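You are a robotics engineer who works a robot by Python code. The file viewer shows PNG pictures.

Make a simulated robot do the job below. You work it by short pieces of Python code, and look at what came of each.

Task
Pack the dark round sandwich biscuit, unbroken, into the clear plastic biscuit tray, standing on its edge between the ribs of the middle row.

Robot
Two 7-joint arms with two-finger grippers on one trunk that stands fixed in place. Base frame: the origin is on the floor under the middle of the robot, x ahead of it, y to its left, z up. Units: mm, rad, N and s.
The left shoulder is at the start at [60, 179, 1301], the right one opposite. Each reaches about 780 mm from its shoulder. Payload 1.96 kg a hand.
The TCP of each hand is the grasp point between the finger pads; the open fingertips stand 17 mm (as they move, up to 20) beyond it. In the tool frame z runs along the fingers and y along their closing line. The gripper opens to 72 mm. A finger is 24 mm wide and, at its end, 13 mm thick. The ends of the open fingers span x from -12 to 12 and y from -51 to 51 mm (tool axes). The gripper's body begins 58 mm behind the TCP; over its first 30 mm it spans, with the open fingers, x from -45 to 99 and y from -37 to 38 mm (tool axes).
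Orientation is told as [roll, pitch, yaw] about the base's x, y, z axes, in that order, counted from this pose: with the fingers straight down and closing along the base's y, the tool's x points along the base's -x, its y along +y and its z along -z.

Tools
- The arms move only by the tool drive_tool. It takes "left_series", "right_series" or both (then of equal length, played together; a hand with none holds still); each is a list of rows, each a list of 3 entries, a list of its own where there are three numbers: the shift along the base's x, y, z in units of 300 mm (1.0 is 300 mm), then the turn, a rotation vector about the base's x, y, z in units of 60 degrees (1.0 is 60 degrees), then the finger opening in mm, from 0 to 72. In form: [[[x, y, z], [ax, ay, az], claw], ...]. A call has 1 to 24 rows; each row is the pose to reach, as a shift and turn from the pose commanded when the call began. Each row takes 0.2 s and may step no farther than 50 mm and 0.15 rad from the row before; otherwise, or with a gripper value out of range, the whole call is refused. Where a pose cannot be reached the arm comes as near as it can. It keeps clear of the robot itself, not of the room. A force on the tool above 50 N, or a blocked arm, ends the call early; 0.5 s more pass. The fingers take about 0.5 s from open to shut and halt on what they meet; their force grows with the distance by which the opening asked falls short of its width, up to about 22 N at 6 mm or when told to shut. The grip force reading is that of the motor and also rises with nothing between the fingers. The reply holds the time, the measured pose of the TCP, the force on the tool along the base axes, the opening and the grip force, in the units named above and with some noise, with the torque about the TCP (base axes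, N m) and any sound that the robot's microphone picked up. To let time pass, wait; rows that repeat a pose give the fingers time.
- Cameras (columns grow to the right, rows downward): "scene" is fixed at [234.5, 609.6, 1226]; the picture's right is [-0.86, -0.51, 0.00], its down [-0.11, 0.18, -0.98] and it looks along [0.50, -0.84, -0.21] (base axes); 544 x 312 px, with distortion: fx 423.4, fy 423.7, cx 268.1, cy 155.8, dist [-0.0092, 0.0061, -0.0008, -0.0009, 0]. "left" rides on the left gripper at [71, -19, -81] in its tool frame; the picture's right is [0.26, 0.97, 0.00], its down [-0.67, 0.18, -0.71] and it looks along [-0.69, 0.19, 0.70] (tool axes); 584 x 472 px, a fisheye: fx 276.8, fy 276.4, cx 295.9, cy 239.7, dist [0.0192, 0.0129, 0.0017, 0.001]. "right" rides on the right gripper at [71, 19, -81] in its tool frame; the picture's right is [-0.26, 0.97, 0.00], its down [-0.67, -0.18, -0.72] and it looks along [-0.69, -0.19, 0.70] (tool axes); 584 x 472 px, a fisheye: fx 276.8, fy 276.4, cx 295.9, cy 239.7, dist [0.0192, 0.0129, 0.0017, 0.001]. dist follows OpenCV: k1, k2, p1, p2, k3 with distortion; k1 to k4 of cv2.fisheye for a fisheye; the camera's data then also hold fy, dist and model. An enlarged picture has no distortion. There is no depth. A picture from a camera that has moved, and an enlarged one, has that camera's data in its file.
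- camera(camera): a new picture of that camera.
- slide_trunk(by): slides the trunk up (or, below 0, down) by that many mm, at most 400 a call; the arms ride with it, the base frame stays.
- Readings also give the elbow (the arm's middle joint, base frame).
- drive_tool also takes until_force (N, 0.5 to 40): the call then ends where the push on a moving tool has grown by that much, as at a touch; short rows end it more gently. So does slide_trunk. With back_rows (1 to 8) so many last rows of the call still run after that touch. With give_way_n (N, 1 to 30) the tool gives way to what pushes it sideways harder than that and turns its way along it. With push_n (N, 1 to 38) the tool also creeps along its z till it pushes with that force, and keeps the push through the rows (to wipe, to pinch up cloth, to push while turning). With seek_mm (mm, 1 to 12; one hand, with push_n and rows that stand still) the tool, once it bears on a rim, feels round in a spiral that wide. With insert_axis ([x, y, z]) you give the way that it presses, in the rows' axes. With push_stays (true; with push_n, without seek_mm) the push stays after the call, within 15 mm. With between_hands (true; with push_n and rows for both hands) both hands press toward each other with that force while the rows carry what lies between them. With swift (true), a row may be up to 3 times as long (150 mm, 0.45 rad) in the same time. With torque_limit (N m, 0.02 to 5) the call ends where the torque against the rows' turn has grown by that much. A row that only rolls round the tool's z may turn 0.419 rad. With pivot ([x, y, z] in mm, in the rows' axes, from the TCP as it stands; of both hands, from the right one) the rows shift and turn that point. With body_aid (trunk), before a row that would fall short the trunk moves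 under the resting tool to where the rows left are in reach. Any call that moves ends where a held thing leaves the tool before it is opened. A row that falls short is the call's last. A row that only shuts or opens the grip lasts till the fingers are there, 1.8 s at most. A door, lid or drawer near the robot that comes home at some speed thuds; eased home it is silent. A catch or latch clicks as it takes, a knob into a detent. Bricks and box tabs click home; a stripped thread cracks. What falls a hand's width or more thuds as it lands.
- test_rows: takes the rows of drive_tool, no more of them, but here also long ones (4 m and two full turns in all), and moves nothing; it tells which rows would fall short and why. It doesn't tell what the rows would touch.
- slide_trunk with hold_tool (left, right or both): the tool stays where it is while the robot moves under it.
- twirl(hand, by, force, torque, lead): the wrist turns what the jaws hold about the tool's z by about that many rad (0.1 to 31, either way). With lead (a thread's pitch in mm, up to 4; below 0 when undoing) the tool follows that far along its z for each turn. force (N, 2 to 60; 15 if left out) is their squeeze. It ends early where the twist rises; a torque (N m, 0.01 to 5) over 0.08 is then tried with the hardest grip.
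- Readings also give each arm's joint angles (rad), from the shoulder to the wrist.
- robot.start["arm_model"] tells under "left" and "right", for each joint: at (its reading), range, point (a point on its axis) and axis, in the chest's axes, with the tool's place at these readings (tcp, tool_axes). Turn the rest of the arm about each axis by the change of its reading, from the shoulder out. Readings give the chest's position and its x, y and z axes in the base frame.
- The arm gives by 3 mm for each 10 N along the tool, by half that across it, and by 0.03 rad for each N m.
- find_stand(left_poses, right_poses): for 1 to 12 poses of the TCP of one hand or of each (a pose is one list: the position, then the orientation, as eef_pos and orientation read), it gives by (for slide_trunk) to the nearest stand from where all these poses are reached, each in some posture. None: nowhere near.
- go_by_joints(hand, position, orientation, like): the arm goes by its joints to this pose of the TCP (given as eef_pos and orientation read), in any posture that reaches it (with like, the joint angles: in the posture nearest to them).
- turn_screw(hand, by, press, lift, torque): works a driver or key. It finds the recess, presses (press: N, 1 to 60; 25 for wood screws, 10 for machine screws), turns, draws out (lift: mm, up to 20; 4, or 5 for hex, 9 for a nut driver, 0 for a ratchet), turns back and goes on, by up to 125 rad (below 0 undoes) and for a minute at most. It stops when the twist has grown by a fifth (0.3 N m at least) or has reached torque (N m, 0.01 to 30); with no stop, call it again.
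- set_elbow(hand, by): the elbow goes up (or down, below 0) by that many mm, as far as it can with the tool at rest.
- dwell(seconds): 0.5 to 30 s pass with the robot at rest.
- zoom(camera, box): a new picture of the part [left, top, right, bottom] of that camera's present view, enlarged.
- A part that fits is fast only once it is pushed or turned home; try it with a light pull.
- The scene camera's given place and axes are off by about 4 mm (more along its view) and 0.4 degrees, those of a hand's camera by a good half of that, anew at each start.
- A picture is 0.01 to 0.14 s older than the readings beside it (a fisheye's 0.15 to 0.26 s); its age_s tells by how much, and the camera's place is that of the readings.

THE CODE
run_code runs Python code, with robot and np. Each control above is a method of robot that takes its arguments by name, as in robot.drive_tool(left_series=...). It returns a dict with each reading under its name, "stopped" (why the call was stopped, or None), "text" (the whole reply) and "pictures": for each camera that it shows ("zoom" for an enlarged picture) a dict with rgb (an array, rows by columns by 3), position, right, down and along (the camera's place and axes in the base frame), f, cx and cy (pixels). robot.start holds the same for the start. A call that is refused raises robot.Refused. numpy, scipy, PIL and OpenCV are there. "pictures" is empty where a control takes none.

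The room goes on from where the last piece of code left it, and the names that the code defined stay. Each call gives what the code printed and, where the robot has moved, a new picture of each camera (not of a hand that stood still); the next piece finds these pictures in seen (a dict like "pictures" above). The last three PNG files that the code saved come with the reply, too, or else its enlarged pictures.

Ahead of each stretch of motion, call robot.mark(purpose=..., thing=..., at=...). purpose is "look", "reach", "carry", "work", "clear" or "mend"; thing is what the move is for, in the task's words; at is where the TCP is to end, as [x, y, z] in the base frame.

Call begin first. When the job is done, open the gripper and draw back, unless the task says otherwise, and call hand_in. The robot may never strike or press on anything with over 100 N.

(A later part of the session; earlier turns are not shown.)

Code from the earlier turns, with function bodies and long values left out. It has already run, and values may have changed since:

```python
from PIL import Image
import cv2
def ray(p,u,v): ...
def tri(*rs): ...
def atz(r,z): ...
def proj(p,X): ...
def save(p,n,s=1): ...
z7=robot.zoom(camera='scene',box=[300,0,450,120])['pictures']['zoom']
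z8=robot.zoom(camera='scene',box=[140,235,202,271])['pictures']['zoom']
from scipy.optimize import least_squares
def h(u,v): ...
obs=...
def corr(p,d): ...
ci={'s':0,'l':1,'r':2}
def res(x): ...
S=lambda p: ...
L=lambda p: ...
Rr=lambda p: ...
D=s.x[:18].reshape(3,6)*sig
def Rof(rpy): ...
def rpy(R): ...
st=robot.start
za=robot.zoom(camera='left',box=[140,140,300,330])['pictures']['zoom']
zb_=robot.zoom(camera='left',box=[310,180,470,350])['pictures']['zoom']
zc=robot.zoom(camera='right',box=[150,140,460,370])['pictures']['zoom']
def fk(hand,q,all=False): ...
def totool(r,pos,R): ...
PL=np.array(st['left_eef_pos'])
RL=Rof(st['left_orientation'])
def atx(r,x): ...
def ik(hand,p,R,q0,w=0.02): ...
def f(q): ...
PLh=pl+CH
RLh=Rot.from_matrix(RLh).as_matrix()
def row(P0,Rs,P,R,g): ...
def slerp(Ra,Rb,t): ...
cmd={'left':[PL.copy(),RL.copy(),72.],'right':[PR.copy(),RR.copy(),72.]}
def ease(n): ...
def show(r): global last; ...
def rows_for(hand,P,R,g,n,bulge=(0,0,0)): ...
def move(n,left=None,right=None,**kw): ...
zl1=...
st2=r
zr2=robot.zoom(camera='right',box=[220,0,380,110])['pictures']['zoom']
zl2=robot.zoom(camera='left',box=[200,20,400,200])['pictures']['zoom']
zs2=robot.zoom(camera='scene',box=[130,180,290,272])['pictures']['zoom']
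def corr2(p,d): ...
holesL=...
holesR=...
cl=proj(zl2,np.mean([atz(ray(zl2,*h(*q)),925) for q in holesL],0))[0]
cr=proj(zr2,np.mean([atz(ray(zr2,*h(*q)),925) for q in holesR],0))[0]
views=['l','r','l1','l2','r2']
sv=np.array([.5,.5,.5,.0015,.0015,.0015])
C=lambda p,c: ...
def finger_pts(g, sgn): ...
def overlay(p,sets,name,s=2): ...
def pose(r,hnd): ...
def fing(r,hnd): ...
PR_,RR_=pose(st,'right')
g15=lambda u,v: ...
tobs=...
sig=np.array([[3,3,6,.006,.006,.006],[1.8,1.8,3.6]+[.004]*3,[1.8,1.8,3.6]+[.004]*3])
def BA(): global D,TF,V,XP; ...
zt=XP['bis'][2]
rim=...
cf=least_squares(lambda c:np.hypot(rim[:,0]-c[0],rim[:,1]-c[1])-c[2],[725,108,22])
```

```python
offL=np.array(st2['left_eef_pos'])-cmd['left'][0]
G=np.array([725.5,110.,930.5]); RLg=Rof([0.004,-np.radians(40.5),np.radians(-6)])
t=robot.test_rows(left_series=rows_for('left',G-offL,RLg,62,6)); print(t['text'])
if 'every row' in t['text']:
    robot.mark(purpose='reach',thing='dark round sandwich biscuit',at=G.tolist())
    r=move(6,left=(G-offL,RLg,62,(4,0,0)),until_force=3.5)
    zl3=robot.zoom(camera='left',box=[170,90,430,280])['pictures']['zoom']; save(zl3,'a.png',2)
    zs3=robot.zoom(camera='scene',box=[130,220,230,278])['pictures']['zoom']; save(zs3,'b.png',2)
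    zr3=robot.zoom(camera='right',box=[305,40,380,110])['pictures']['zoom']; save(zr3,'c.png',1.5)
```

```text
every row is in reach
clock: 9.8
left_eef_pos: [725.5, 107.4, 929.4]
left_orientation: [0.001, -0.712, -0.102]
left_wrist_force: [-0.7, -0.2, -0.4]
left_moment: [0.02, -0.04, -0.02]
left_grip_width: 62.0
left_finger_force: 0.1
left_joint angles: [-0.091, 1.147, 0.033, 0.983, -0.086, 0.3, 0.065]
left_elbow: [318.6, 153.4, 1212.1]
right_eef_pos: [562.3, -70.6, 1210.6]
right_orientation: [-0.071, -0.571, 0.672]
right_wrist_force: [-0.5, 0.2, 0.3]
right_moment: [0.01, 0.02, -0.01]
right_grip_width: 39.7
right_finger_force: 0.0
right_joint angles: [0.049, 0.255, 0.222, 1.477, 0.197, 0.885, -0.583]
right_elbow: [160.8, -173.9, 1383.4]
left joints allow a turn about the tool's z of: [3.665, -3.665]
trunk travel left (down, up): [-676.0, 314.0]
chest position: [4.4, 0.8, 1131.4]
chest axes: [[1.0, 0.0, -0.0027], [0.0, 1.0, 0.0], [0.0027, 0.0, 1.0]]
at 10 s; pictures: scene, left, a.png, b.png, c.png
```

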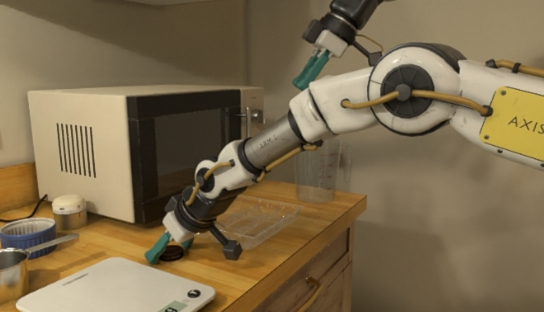

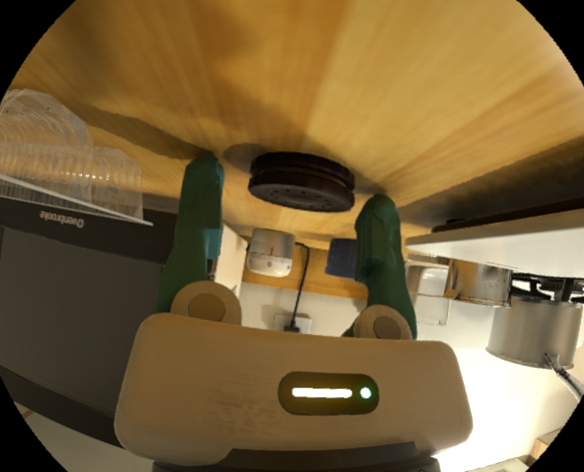

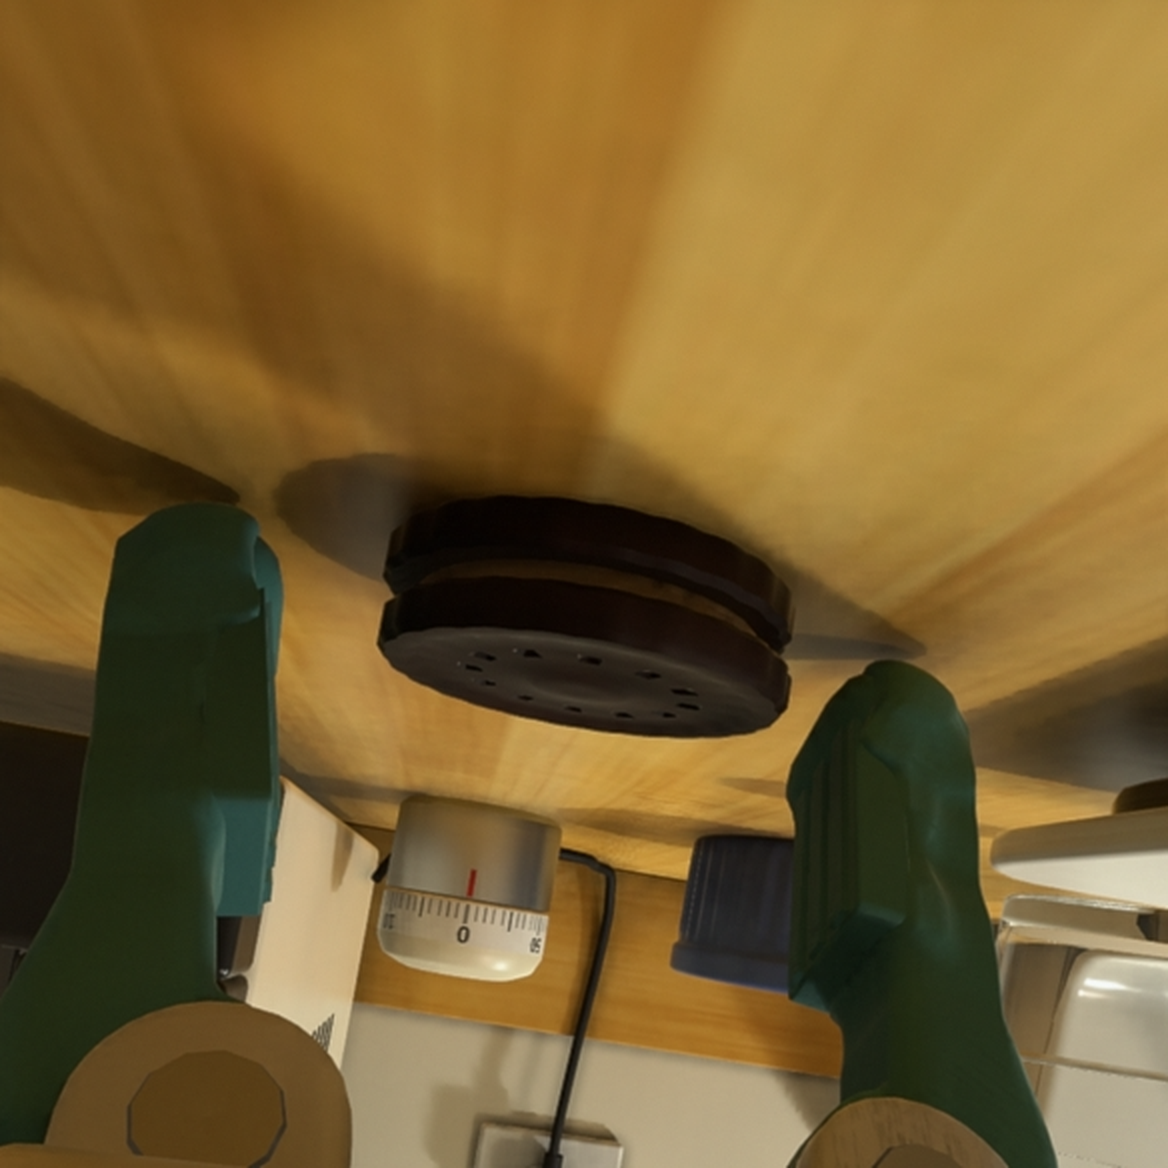

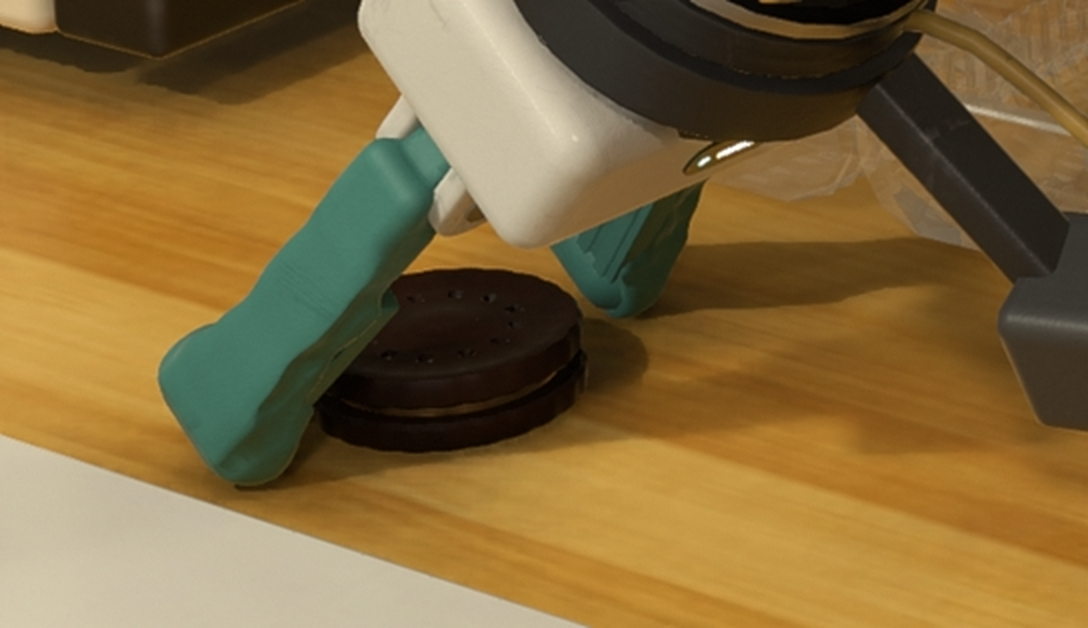

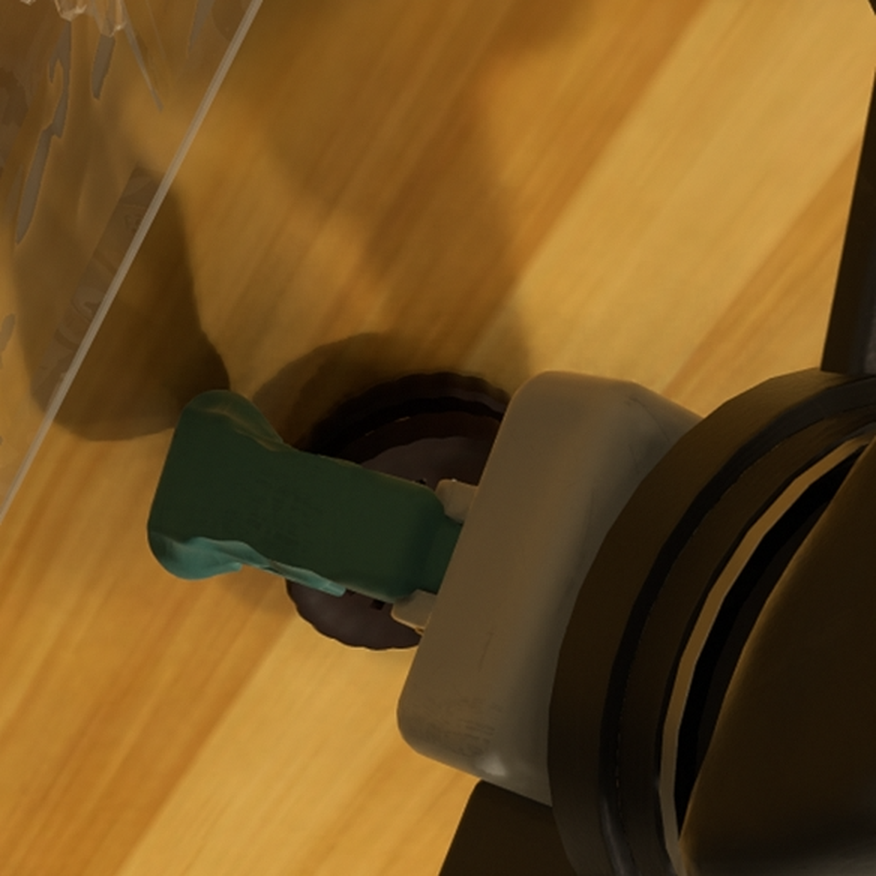

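```python
st3=r
def disc(c,n,rad=22.1,th=12.7,N=48):
    n=np.array(n,float)/np.linalg.norm(n); a=np.cross(n,[.3,.5,.7]); a/=np.linalg.norm(a); b=np.cross(n,a); t=np.linspace(0,2*np.pi,N,endpoint=False)
    ring=rad*(np.outer(np.cos(t),a)+np.outer(np.sin(t),b)); return np.vstack([c+ring+n*th/2,c+ring-n*th/2])
cam=C(zl3,'l3')
top=[(381,643),(420,683),(500,715),(600,733),(700,738),(770,727),(789,700),(450,627),(560,634),(680,655),(740,676)]
def fr(c): return [np.linalg.norm((lambda o,d:o+d*(c[2]-o[2])/d[2])(*ray(cam,*h(*q)))[:2]-c[:2])-22.0 for q in top]
s_=least_squares(fr,[729,110,921]); print(s_.x.round(1),s_.fun.round(1))
P,R=pose(st3,'left'); print('in tool',(R.T@(s_.x-P)).round(1)); print(fing(st3,'left').round(1))
overlay(cam,[(disc(s_.x-[0,0,6.35],[0,0,1]),(0,255,0)),(fing(st3,'left'),(255,0,0))],'a.png')
overlay(C(zs3,'s'),[(disc(s_.x-[0,0,6.35],[0,0,1]),(0,255,0)),(fing(st3,'left'),(255,0,0))],'b.png')
overlay(C(zr3,'r2'),[(disc(s_.x-[0,0,6.35],[0,0,1]),(0,255,0)),(fing(st3,'left'),(255,0,0))],'c.png',1.5)
```

```text
[728.  111.6 922.7] [ 0.2 -0.5  1.3 -0.  -1.2 -0.7  1.3 -0.5 -0.9  0.3  0.3]
in tool [2.8 4.4 6.4]
[[746.4 142.8 927.8]
 [747.6 143.4 923.4]
 [746.  143.8 919.3]
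 [741.5 144.3 915.4]
 [736.9 144.8 911.4]
 [732.6 144.9 910.4]
 [728.4 144.7 912.1]
 [738.9  68.5 927.8]
 [739.9  67.7 923.4]
 [738.2  67.6 919.2]
 [733.7  68.1 915.3]
 [729.2  68.5 911.4]
 [724.9  69.3 910.3]
 [720.8  70.3 912.1]]
at 10 s; pictures: a.png, b.png, c.png
```

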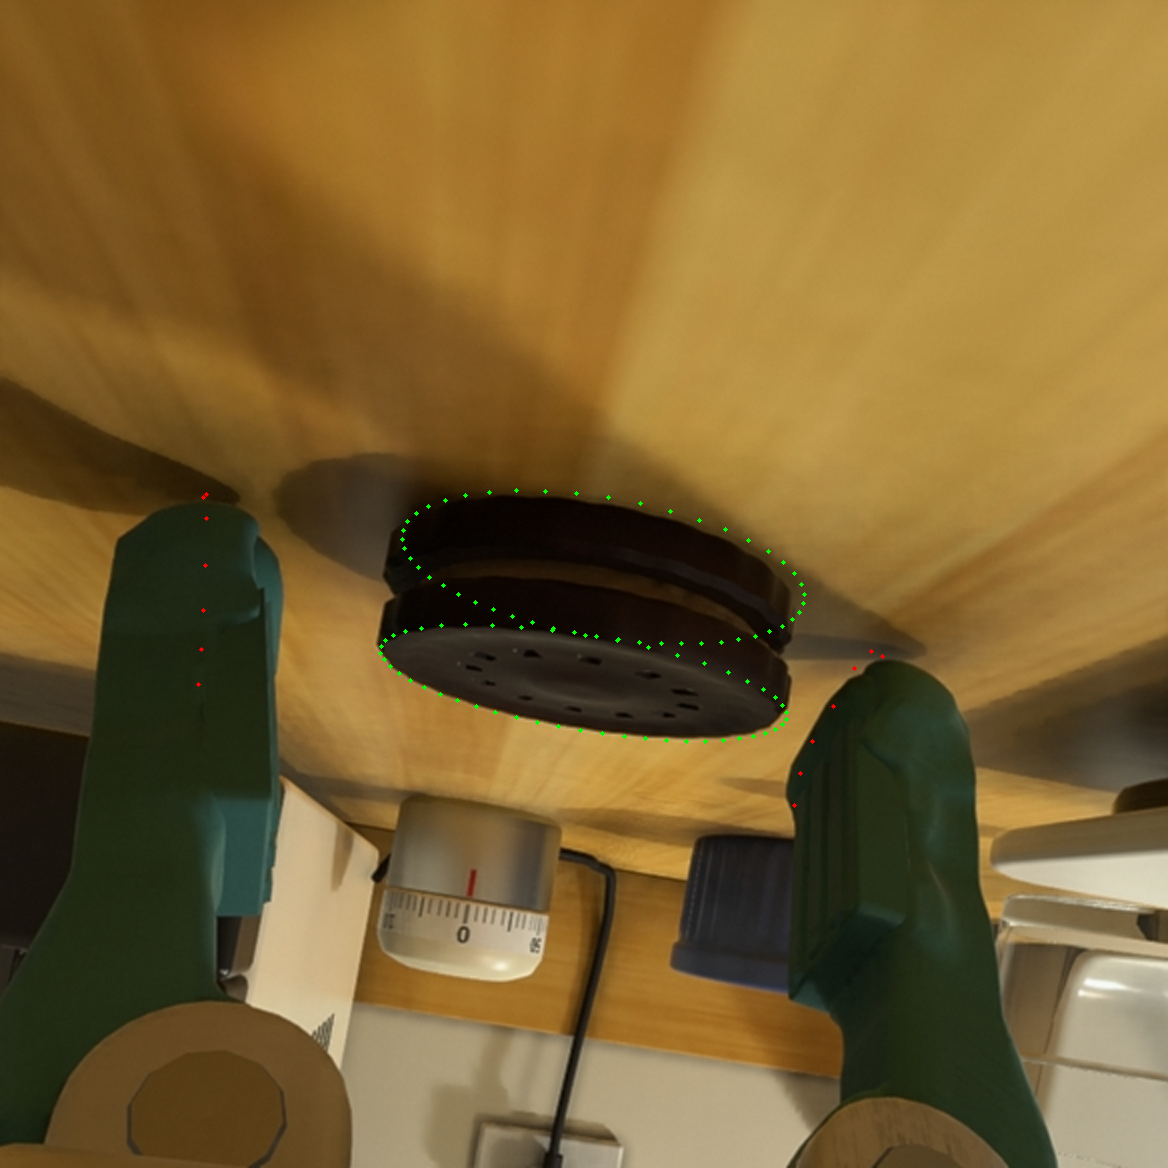

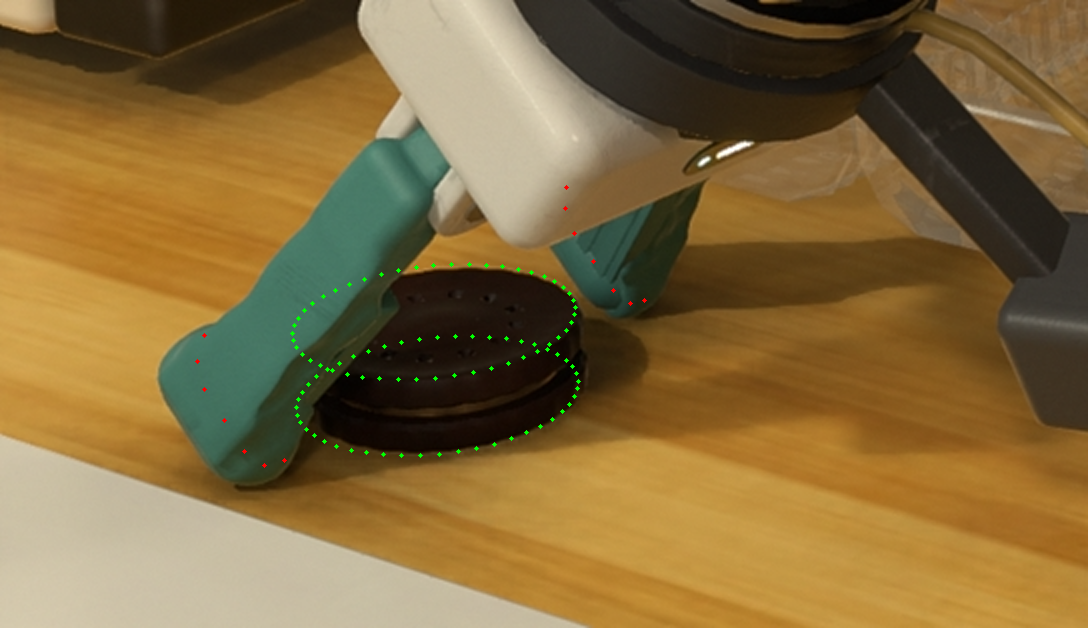

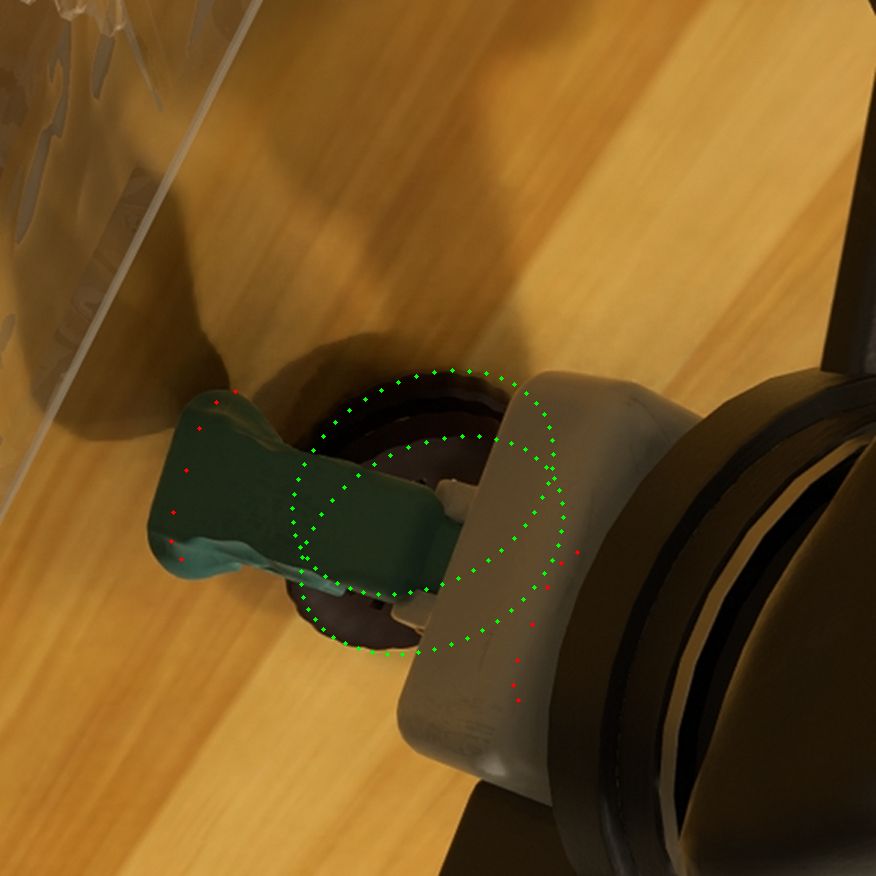

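```python
robot.mark(purpose='reach',thing='dark round sandwich biscuit',at=[725.3,110.3,929.7])
P0,Rs,_=cmd['left']; P1=P0+[-.2,2.9,.3]
r=robot.drive_tool(left_series=[row(P0,Rs,P1,Rs,g) for g in (56,50,46,42)]); show(r); cmd['left']=[P1,Rs,42]
zl4=robot.zoom(camera='left',box=[170,90,430,280])['pictures']['zoom']; save(zl4,'a.png',2)
zs4=robot.zoom(camera='scene',box=[130,220,230,278])['pictures']['zoom']; save(zs4,'b.png',2)
```

```text
clock: 11.3
left_eef_pos: [725.0, 110.7, 931.3]
left_orientation: [0.001, -0.707, -0.101]
left_wrist_force: [-0.4, 0.3, 0.6]
left_mean force: [-0.11, -0.1, 0.18]
left_moment: [0.02, -0.04, -0.03]
left_grip_width: 44.2
left_finger_force: 5.2
left_joint angles: [-0.082, 1.141, 0.038, 0.99, -0.086, 0.302, 0.056]
left_elbow: [317.2, 159.8, 1212.0]
right_eef_pos: [562.2, -70.6, 1210.6]
right_orientation: [-0.071, -0.571, 0.672]
right_wrist_force: [0.0, -0.3, 0.1]
right_mean force: [0.05, -0.07, -0.07]
right_moment: [-0.01, -0.03, 0.01]
right_grip_width: 39.7
right_finger_force: 0.1
right_joint angles: [0.049, 0.255, 0.222, 1.477, 0.197, 0.885, -0.583]
right_elbow: [160.8, -173.9, 1383.4]
left joints allow a turn about the tool's z of: [3.665, -3.665]
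trunk travel left (down, up): [-676.0, 314.0]
chest position: [4.3, 0.8, 1131.4]
chest axes: [[1.0, 0.0, -0.0026], [0.0, 1.0, 0.0], [0.0026, 0.0, 1.0]]
at 11 s; pictures: scene, left, a.png, b.png
```

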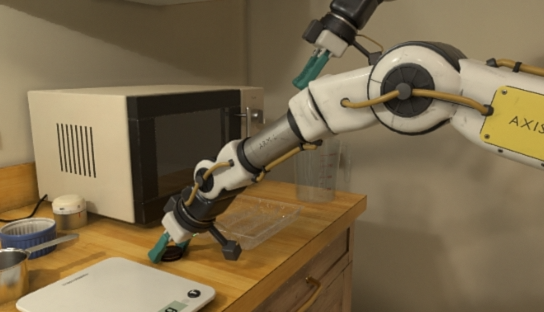

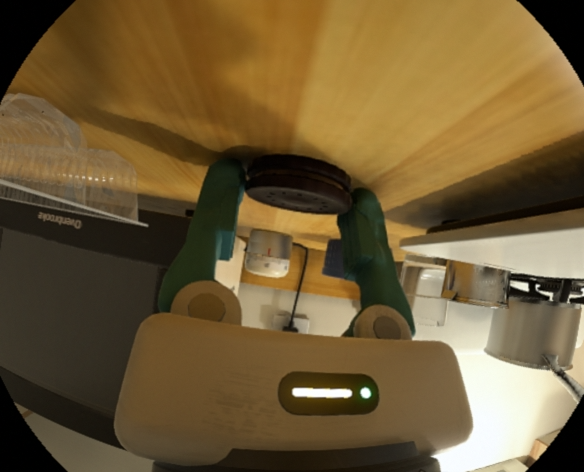

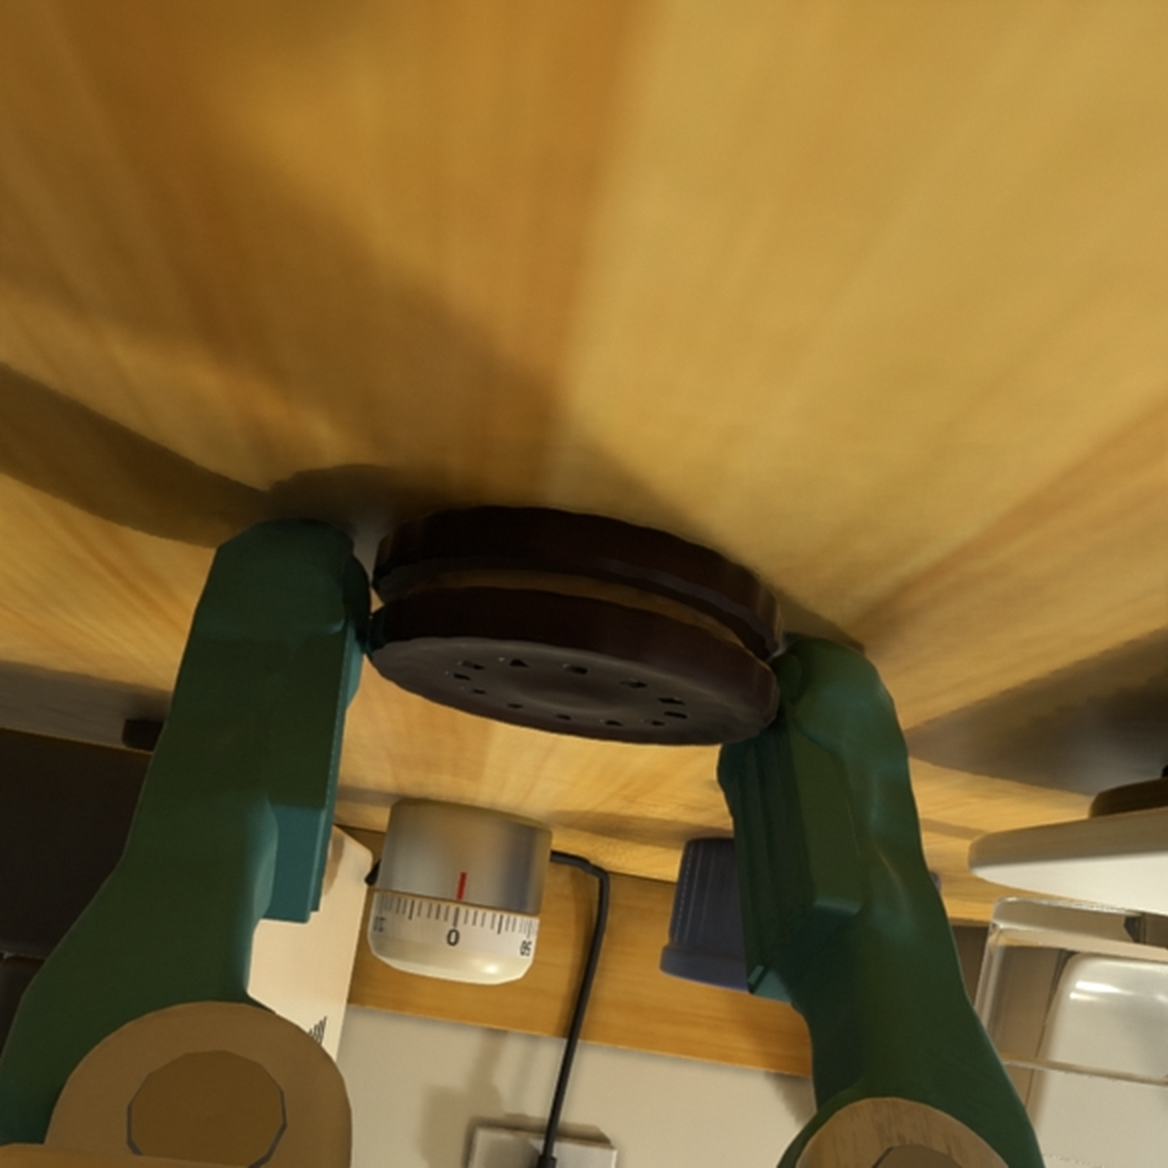

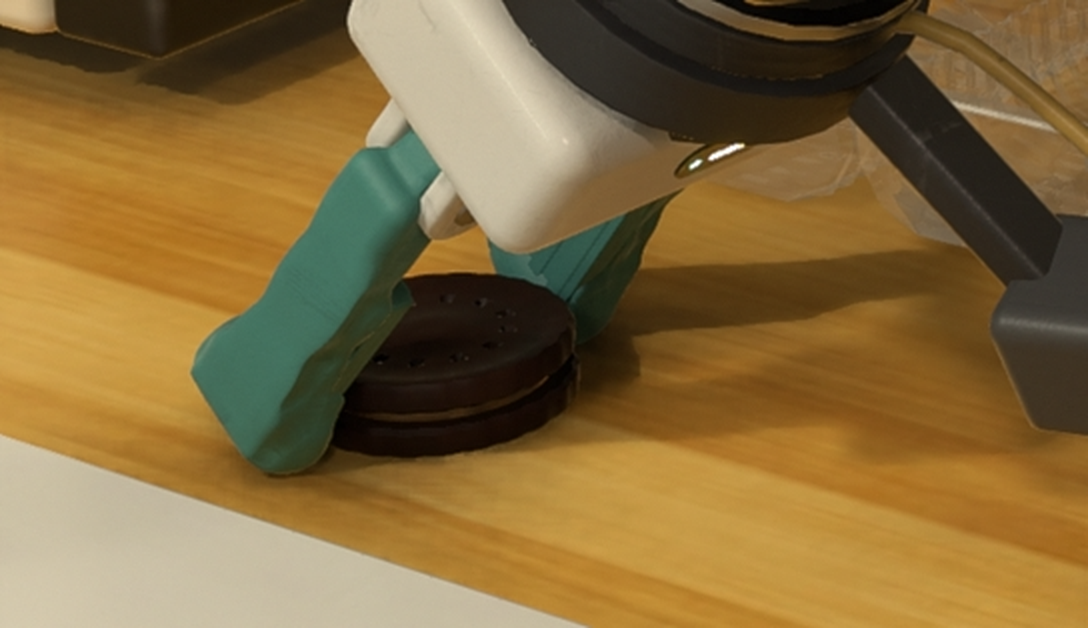

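```python
robot.mark(purpose='carry',thing='dark round sandwich biscuit',at=PLh.round(1).tolist())
r=move(4,left=(cmd['left'][0]+[-10,-3,32],cmd['left'][1],42))
zl5=robot.zoom(camera='left',box=[170,90,430,280])['pictures']['zoom']; save(zl5,'a.png',2)
zs5=robot.zoom(camera='scene',box=[130,200,230,258])['pictures']['zoom']; save(zs5,'b.png',2)
P0,Rs,_=cmd['left']
body=np.array([[99,y,z] for y in(-37,0) for z in (-70,-110)]+[[x,y,-58] for x in (-45,25) for y in (-38,38)])
for t in np.linspace(0,1,11):
    P=P0+(PLh-P0)*t+4*t*(1-t)*np.array([0,0,25]); R=slerp(Rs,RLh,t); X=body@R.T+P
    print(round(t,1),P.round(),'low',X[X[:,2].argmin()].round(),'maxx',X[:,0].max().round(),'wrist',(P-188*R[:,2]).round())
rows=rows_for('left',PLh,RLh,42,22,(0,0,25)); print(robot.test_rows(left_series=rows)['text'],np.linalg.norm(rows[-1][1])*60)
```

```text
clock: 12.9
left_eef_pos: [716.0, 109.6, 963.7]
left_orientation: [0.001, -0.707, -0.101]
left_wrist_force: [-0.3, 0.7, 0.0]
left_moment: [-0.01, 0.01, 0.0]
left_grip_width: 42.0
left_finger_force: 0.0
left_joint angles: [-0.087, 1.03, 0.033, 1.084, -0.084, 0.319, 0.063]
left_elbow: [308.6, 154.7, 1239.7]
right_eef_pos: [562.2, -70.6, 1210.6]
right_orientation: [-0.071, -0.571, 0.672]
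right_wrist_force: [-0.2, 0.1, 0.7]
right_moment: [-0.01, -0.03, -0.02]
right_grip_width: 39.7
right_finger_force: 0.1
right_joint angles: [0.049, 0.255, 0.222, 1.477, 0.197, 0.885, -0.583]
right_elbow: [160.8, -173.9, 1383.4]
left joints allow a turn about the tool's z of: [3.665, -3.665]
trunk travel left (down, up): [-676.0, 314.0]
chest position: [4.3, 0.8, 1131.4]
chest axes: [[1.0, 0.0, -0.0026], [0.0, 1.0, 0.0], [0.0026, 0.0, 1.0]]
0.0 [718. 110. 962.] low [594.  85. 950.] maxx 719.0 wrist [ 597.  122. 1104.]
0.1 [706.  96. 987.] low [592. 120. 955.] maxx 699.0 wrist [ 565.  127. 1107.]
0.2 [ 694.   82. 1010.] low [590. 116. 959.] maxx 680.0 wrist [ 539.  133. 1103.]
0.3 [ 682.   68. 1031.] low [577.  77. 961.] maxx 662.0 wrist [ 521.  140. 1095.]
0.4 [ 671.   55. 1051.] low [580.  70. 964.] maxx 645.0 wrist [ 509.  145. 1084.]
0.5 [ 659.   41. 1068.] low [586.  62. 966.] maxx 634.0 wrist [ 505.  149. 1071.]
0.6 [ 647.   27. 1083.] low [564.  76. 965.] maxx 633.0 wrist [ 507.  150. 1057.]
0.7 [ 635.   13. 1097.] low [579.  65. 964.] maxx 633.0 wrist [ 516.  149. 1043.]
0.8 [ 623.   -0. 1108.] low [596.  50. 967.] maxx 641.0 wrist [ 530.  144. 1031.]
0.9 [ 611.  -14. 1117.] low [613.  32. 972.] maxx 652.0 wrist [ 548.  135. 1021.]
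1.0 [ 599.  -28. 1125.] low [630.  11. 980.] maxx 661.0 wrist [ 569.  122. 1015.]
every row is in reach 116.31048593753607
at 13 s; pictures: scene, left, a.png, b.png
```

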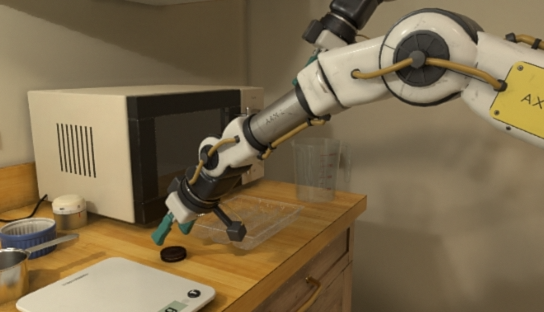

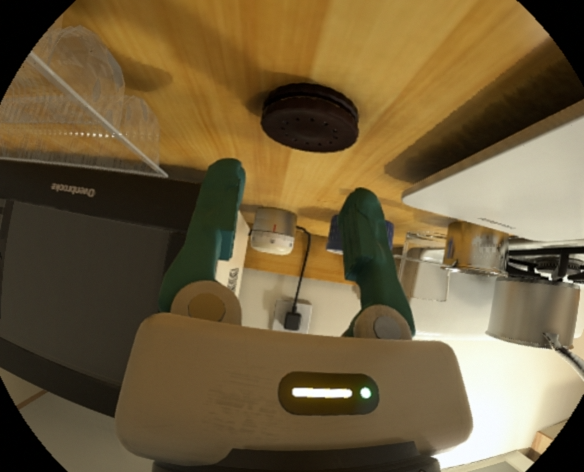

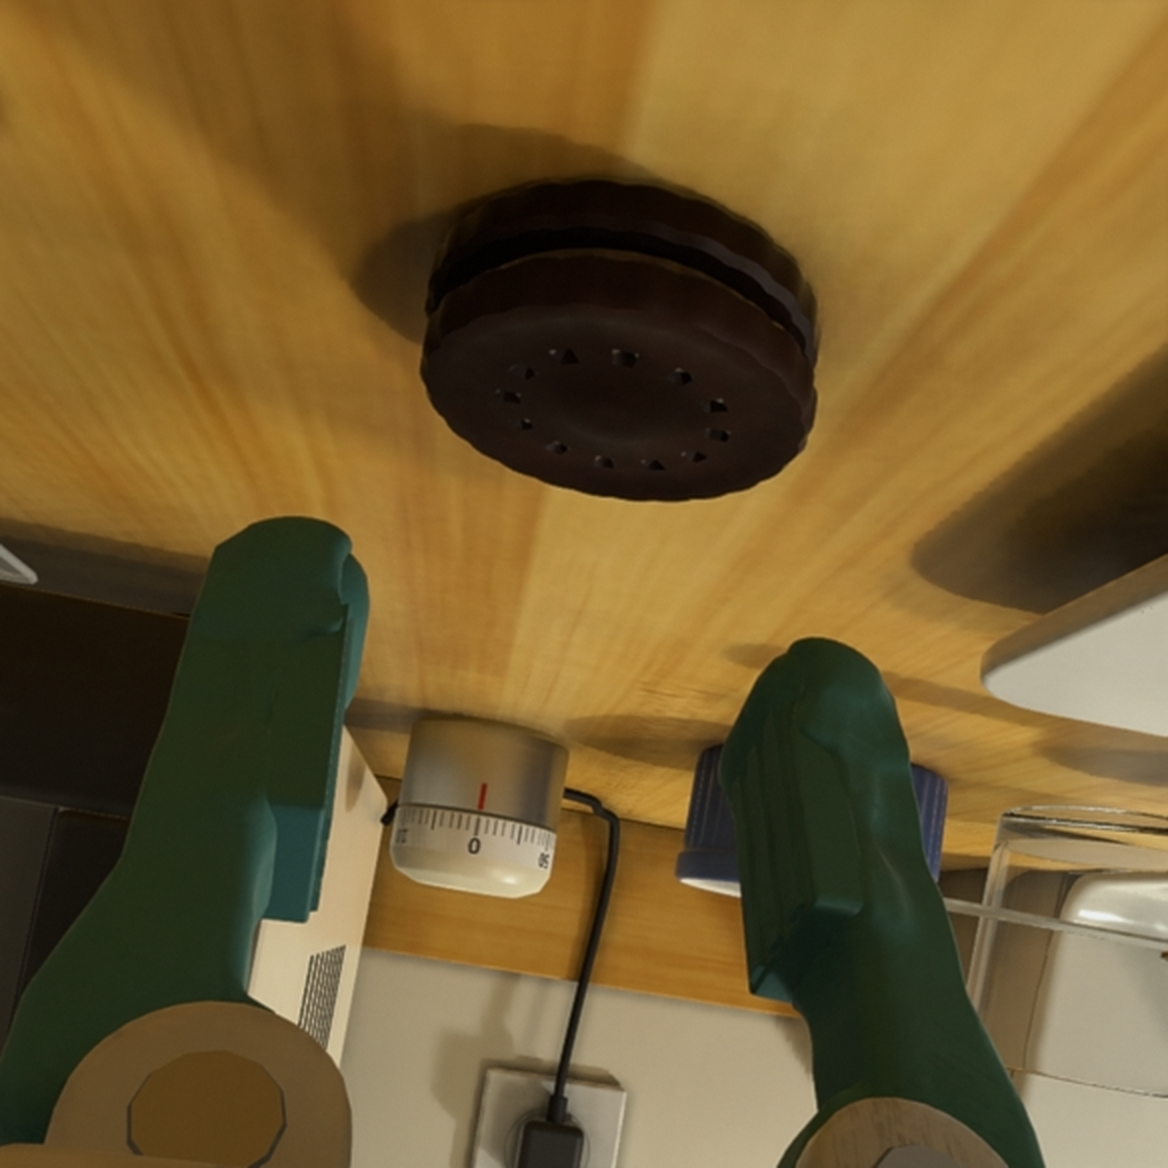

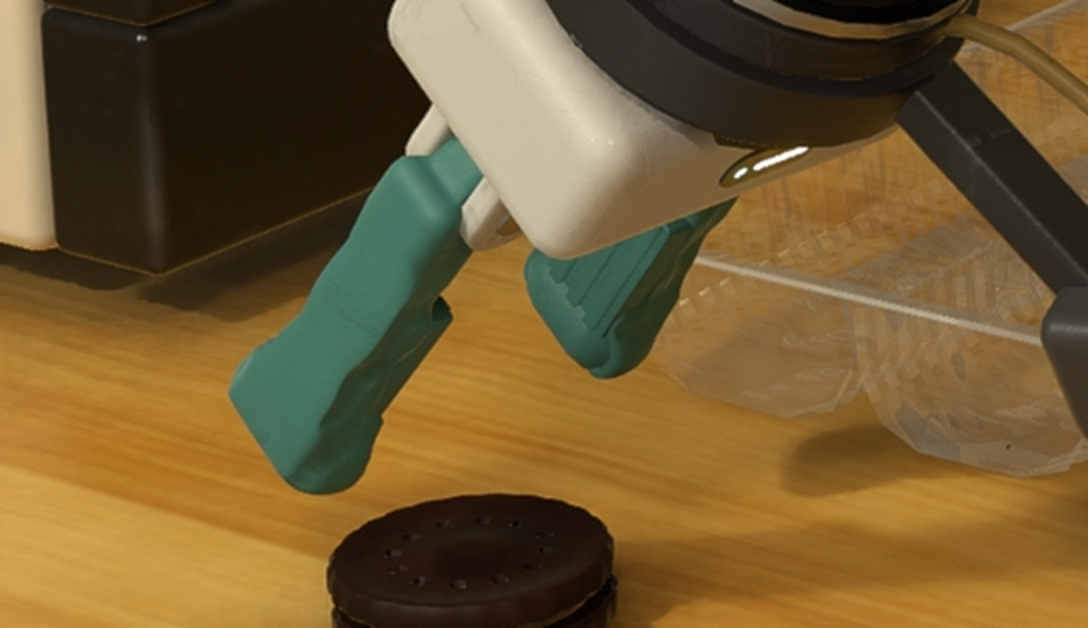

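```python
st5=r
def mask(p):
    a=p['rgb'].astype(int); return (a[...,1]>a[...,0]+3)
for nm,z in (('62',zl3),('grip',zl4),('42 empty',zl5)):
    m=mask(z); o=[]
    for v in (290,310,330):
        xs=np.where(m[v,:200])[0]; o.append(xs.min())
    for v in (345,360,390):
        xs=np.where(m[v,380:520])[0]+380; o.append(xs.max())
    print(nm,o)
holes5=np.array([(567,356),(625,357),(680,376),(716,405),(718,435),(695,456),(653,465),(603,462),(556,447),(524,424),(509,396),(522,372)])
cam=C(zl5,'l5')
top=[(421,368),(445,421),(500,464),(580,493),(660,501),(740,490),(795,457),(816,405),(600,305),(500,311),(700,324)]
s_=least_squares(fr,[724,110,921]); print(s_.x.round(1),s_.fun.round(1))
print(np.mean([atz(ray(cam,*h(*q)),921.2) for q in holes5],0), np.mean([atz(ray(C(zl2,'l5'),*h(*q)),921.2) for q in holesL],0))
print(atz(ray(C(zs5,'s'),*h(470,552)),921.2), atz(ray(C(z8,'s'),*h(532,262)),921.2))
a=np.hstack([zl4['rgb'][230:400,90:470],]); b=zl5['rgb'][230:400,90:470]
im=(255*(np.vstack([a,b])/255.)**.55).astype(np.uint8); Image.fromarray(im).resize((1140,1020),Image.LANCZOS).save('a.png')
print(cmd['left'][0])
```

```text
62 [np.int64(57), np.int64(53), np.int64(51), np.int64(471), np.int64(480), np.int64(486)]
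grip [np.int64(106), np.int64(98), np.int64(93), np.int64(441), np.int64(446), np.int64(453)]
42 empty [np.int64(104), np.int64(96), np.int64(91), np.int64(443), np.int64(447), np.int64(457)]
[722.9 111.2 922.7] [ 0.5 -0.   0.2  0.2 -0.4 -0.5 -0.3  1.3 -0.6 -0.5 -0. ]
[725.05  111.225 921.2  ] [728.93333333 109.78333333 921.2       ]
[721.4 110.6 921.2] [728.4 110.1 921.2]
[718.3 109.8 961.5]
at 13 s; pictures: a.png
```

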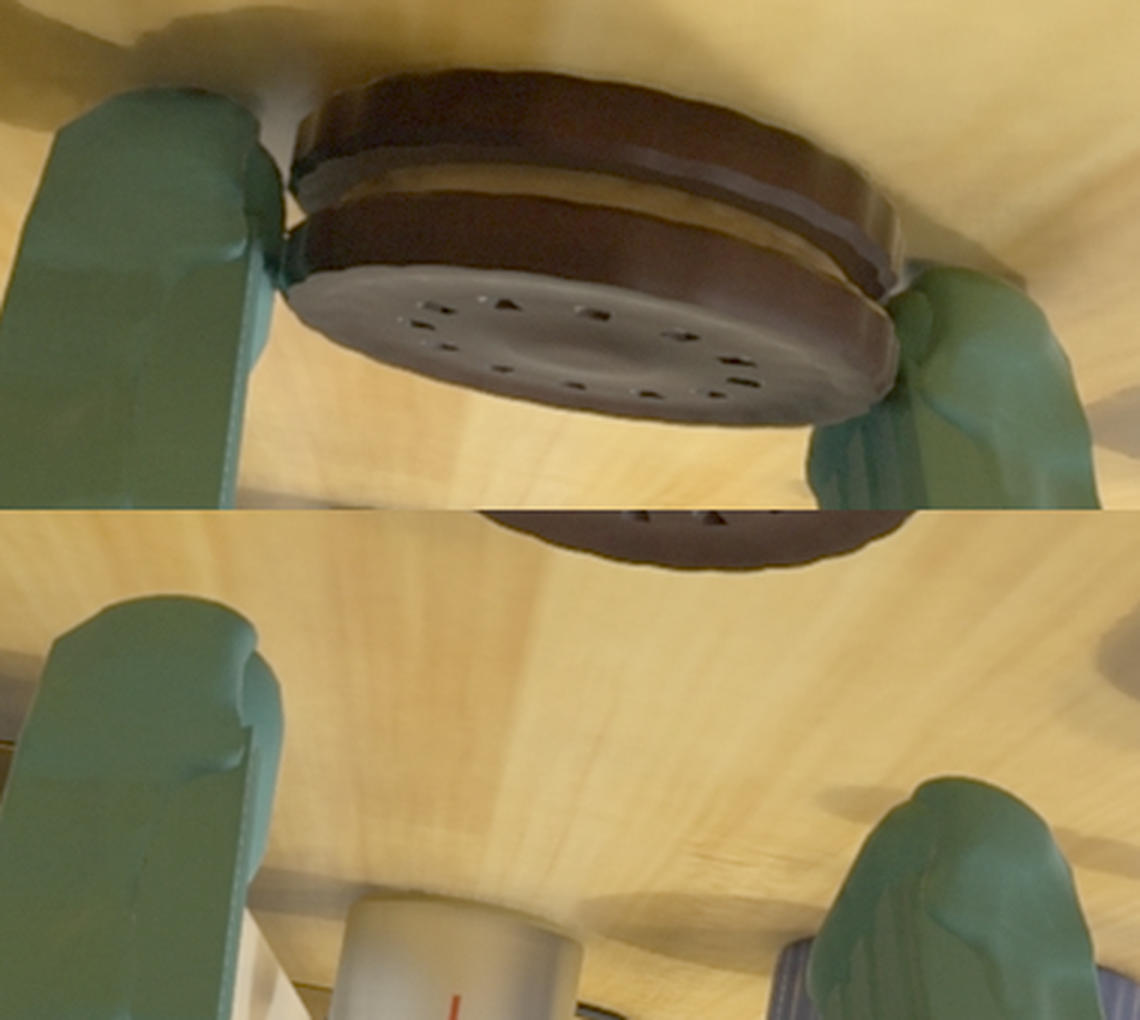

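```python
robot.mark(purpose='mend',thing='dark round sandwich biscuit',at=[721.2,111,929.3])
r=move(5,left=([724.2,112.6,929.1],cmd['left'][1],56,(2,0,2)),until_force=3.5)
zl6=robot.zoom(camera='left',box=[170,90,430,280])['pictures']['zoom']; save(zl6,'a.png',2)
zs6=robot.zoom(camera='scene',box=[130,220,230,278])['pictures']['zoom']; save(zs6,'b.png',2)
```

```text
clock: 14.8
left_eef_pos: [722.2, 112.9, 930.7]
left_orientation: [-0.001, -0.705, -0.101]
left_wrist_force: [0.3, -0.4, 0.6]
left_moment: [0.02, 0.01, -0.02]
left_grip_width: 55.7
left_finger_force: 0.2
left_joint angles: [-0.08, 1.131, 0.038, 1.012, -0.084, 0.291, 0.054]
left_elbow: [318.2, 155.7, 1215.6]
right_eef_pos: [562.2, -70.6, 1210.6]
right_orientation: [-0.071, -0.571, 0.672]
right_wrist_force: [0.9, 0.3, 0.1]
right_moment: [-0.05, 0.02, -0.04]
right_grip_width: 39.7
right_finger_force: 0.0
right_joint angles: [0.049, 0.255, 0.222, 1.477, 0.197, 0.885, -0.583]
right_elbow: [160.8, -173.9, 1383.4]
left joints allow a turn about the tool's z of: [3.665, -3.665]
trunk travel left (down, up): [-676.0, 314.0]
chest position: [4.4, 0.8, 1131.4]
chest axes: [[1.0, 0.0, -0.0026], [0.0, 1.0, 0.0], [0.0026, 0.0, 1.0]]
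at 15 s; pictures: scene, left, a.png, b.png
```

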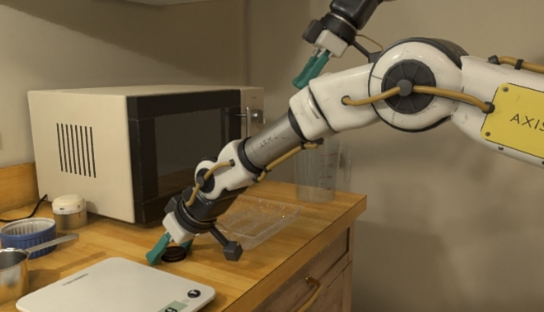

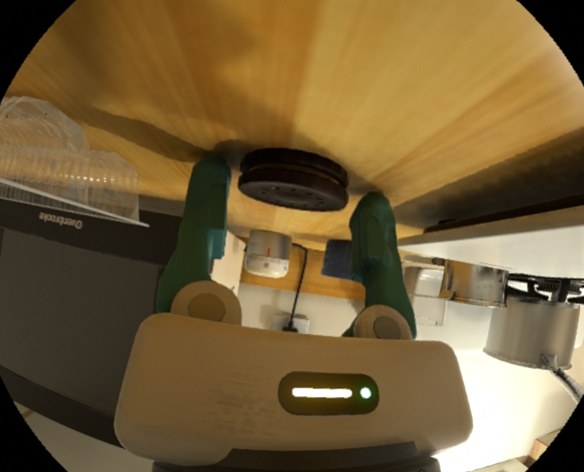

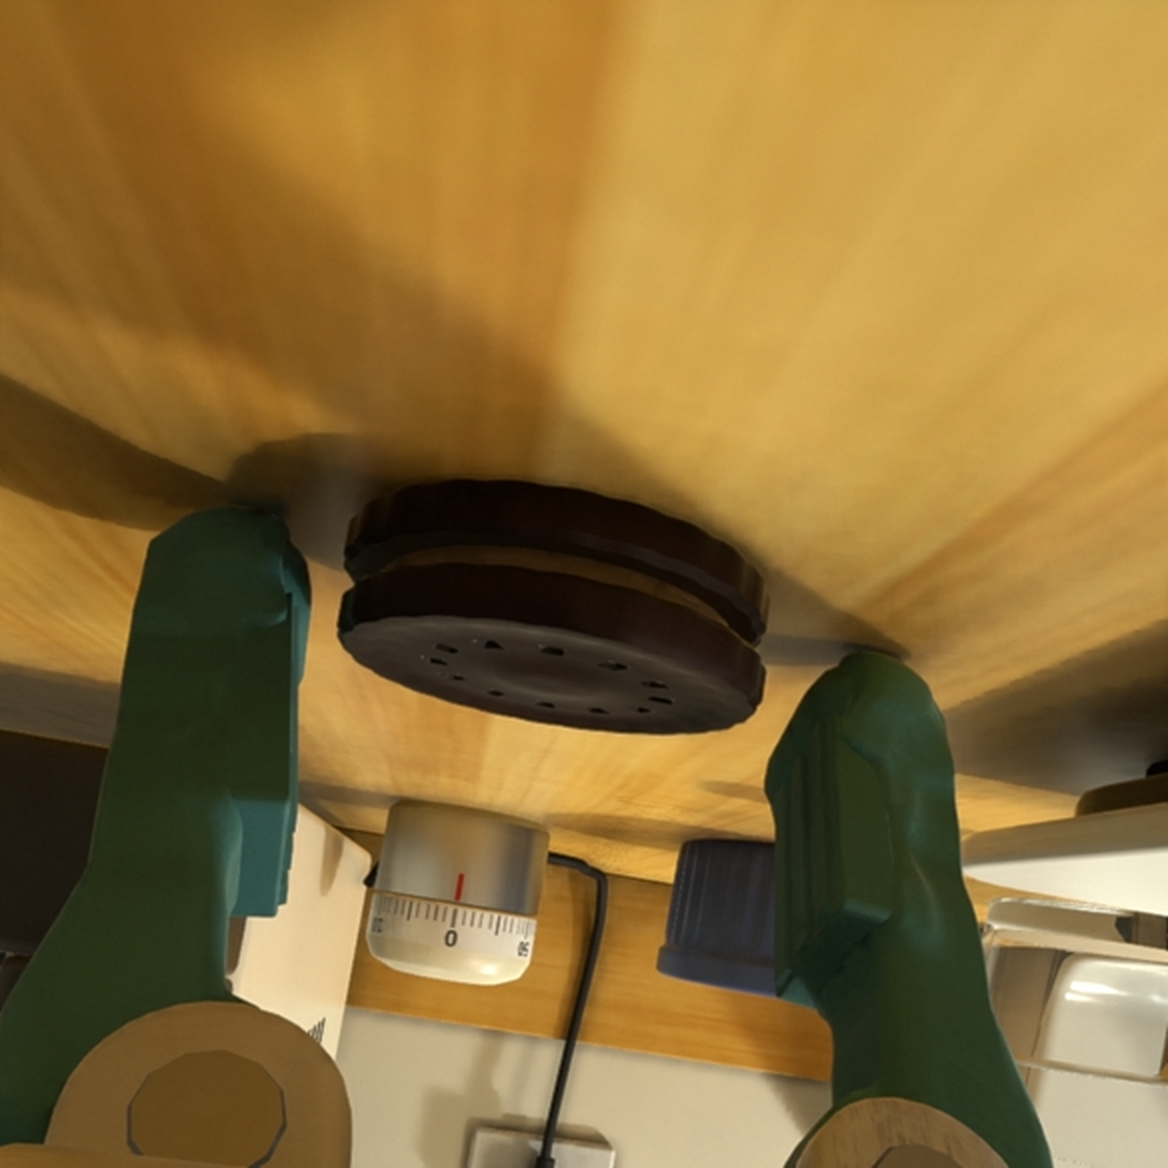

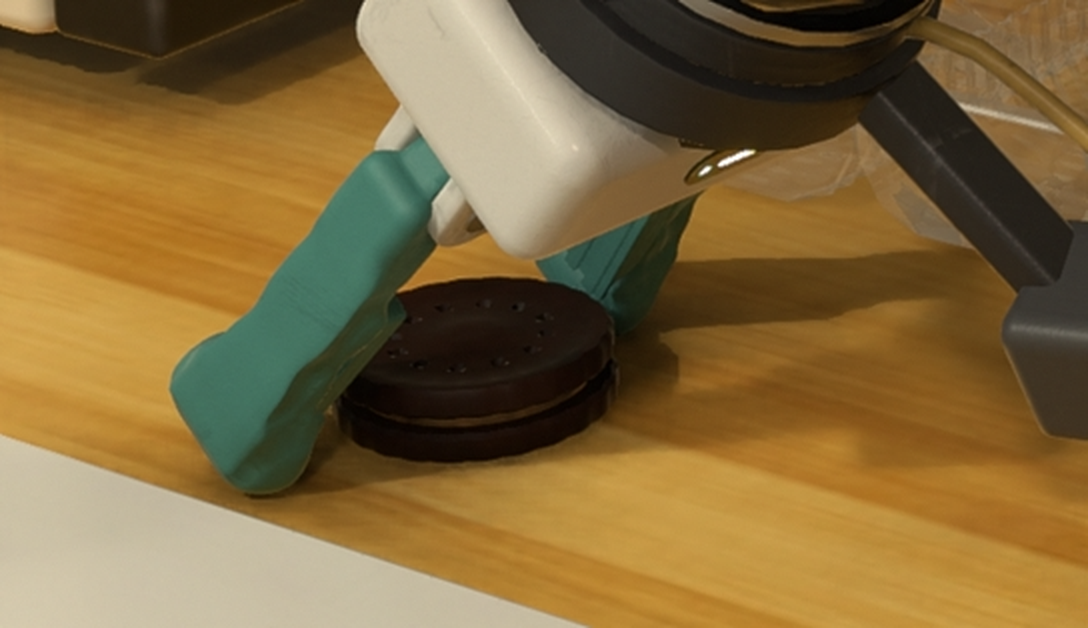

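```python
robot.mark(purpose='mend',thing='dark round sandwich biscuit',at=[720.2,112,929.6])
P0,Rs,_=cmd['left']; P1=P0+[-2,-.8,-1.1]
r=robot.drive_tool(left_series=[row(P0,Rs,P1,Rs,g) for g in (52,46,42,38.5,38.5)]); show(r); cmd['left']=[P1,Rs,38.5]
q=robot.zoom(camera='left',box=[170,90,430,280]); zl7=q['pictures']['zoom']; save(zl7,'a.png',2); print(q['text'])
zs7=robot.zoom(camera='scene',box=[130,220,230,278])['pictures']['zoom']; save(zs7,'b.png',2)
m=mask(zl7); print([np.where(m[v,:200])[0].min() for v in (290,310,330)],[np.where(m[v,380:520])[0].max()+380 for v in (345,360,390)])
```

```text
clock: 16.5
left_eef_pos: [719.4, 112.7, 930.4]
left_orientation: [0.002, -0.708, -0.102]
left_wrist_force: [0.8, -0.2, 2.1]
left_mean force: [0.01, -0.52, 2.38]
left_moment: [0.01, -0.02, 0.01]
left_grip_width: 44.1
left_finger_force: 13.6
left_joint angles: [-0.082, 1.121, 0.037, 1.031, -0.084, 0.281, 0.058]
left_elbow: [317.8, 155.0, 1218.5]
right_eef_pos: [562.1, -70.8, 1210.6]
right_orientation: [-0.071, -0.571, 0.672]
right_wrist_force: [-1.6, 0.0, 0.5]
right_mean force: [0.1, 0.09, -0.02]
right_moment: [-0.03, 0.02, -0.02]
right_grip_width: 39.7
right_finger_force: 0.0
right_joint angles: [0.049, 0.257, 0.222, 1.477, 0.197, 0.885, -0.583]
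right_elbow: [160.8, -173.9, 1383.4]
left joints allow a turn about the tool's z of: [3.665, -3.665]
trunk travel left (down, up): [-676.0, 314.0]
chest position: [4.0, 0.6, 1131.4]
chest axes: [[1.0, 0.0, -0.0023], [0.0, 1.0, 0.0002], [0.0023, -0.0002, 1.0]]
1.88 times; it has an f, cx and cy of its own
[np.int64(109), np.int64(101), np.int64(96)] [np.int64(439), np.int64(444), np.int64(451)]
at 17 s; pictures: scene, left, a.png, b.png
```

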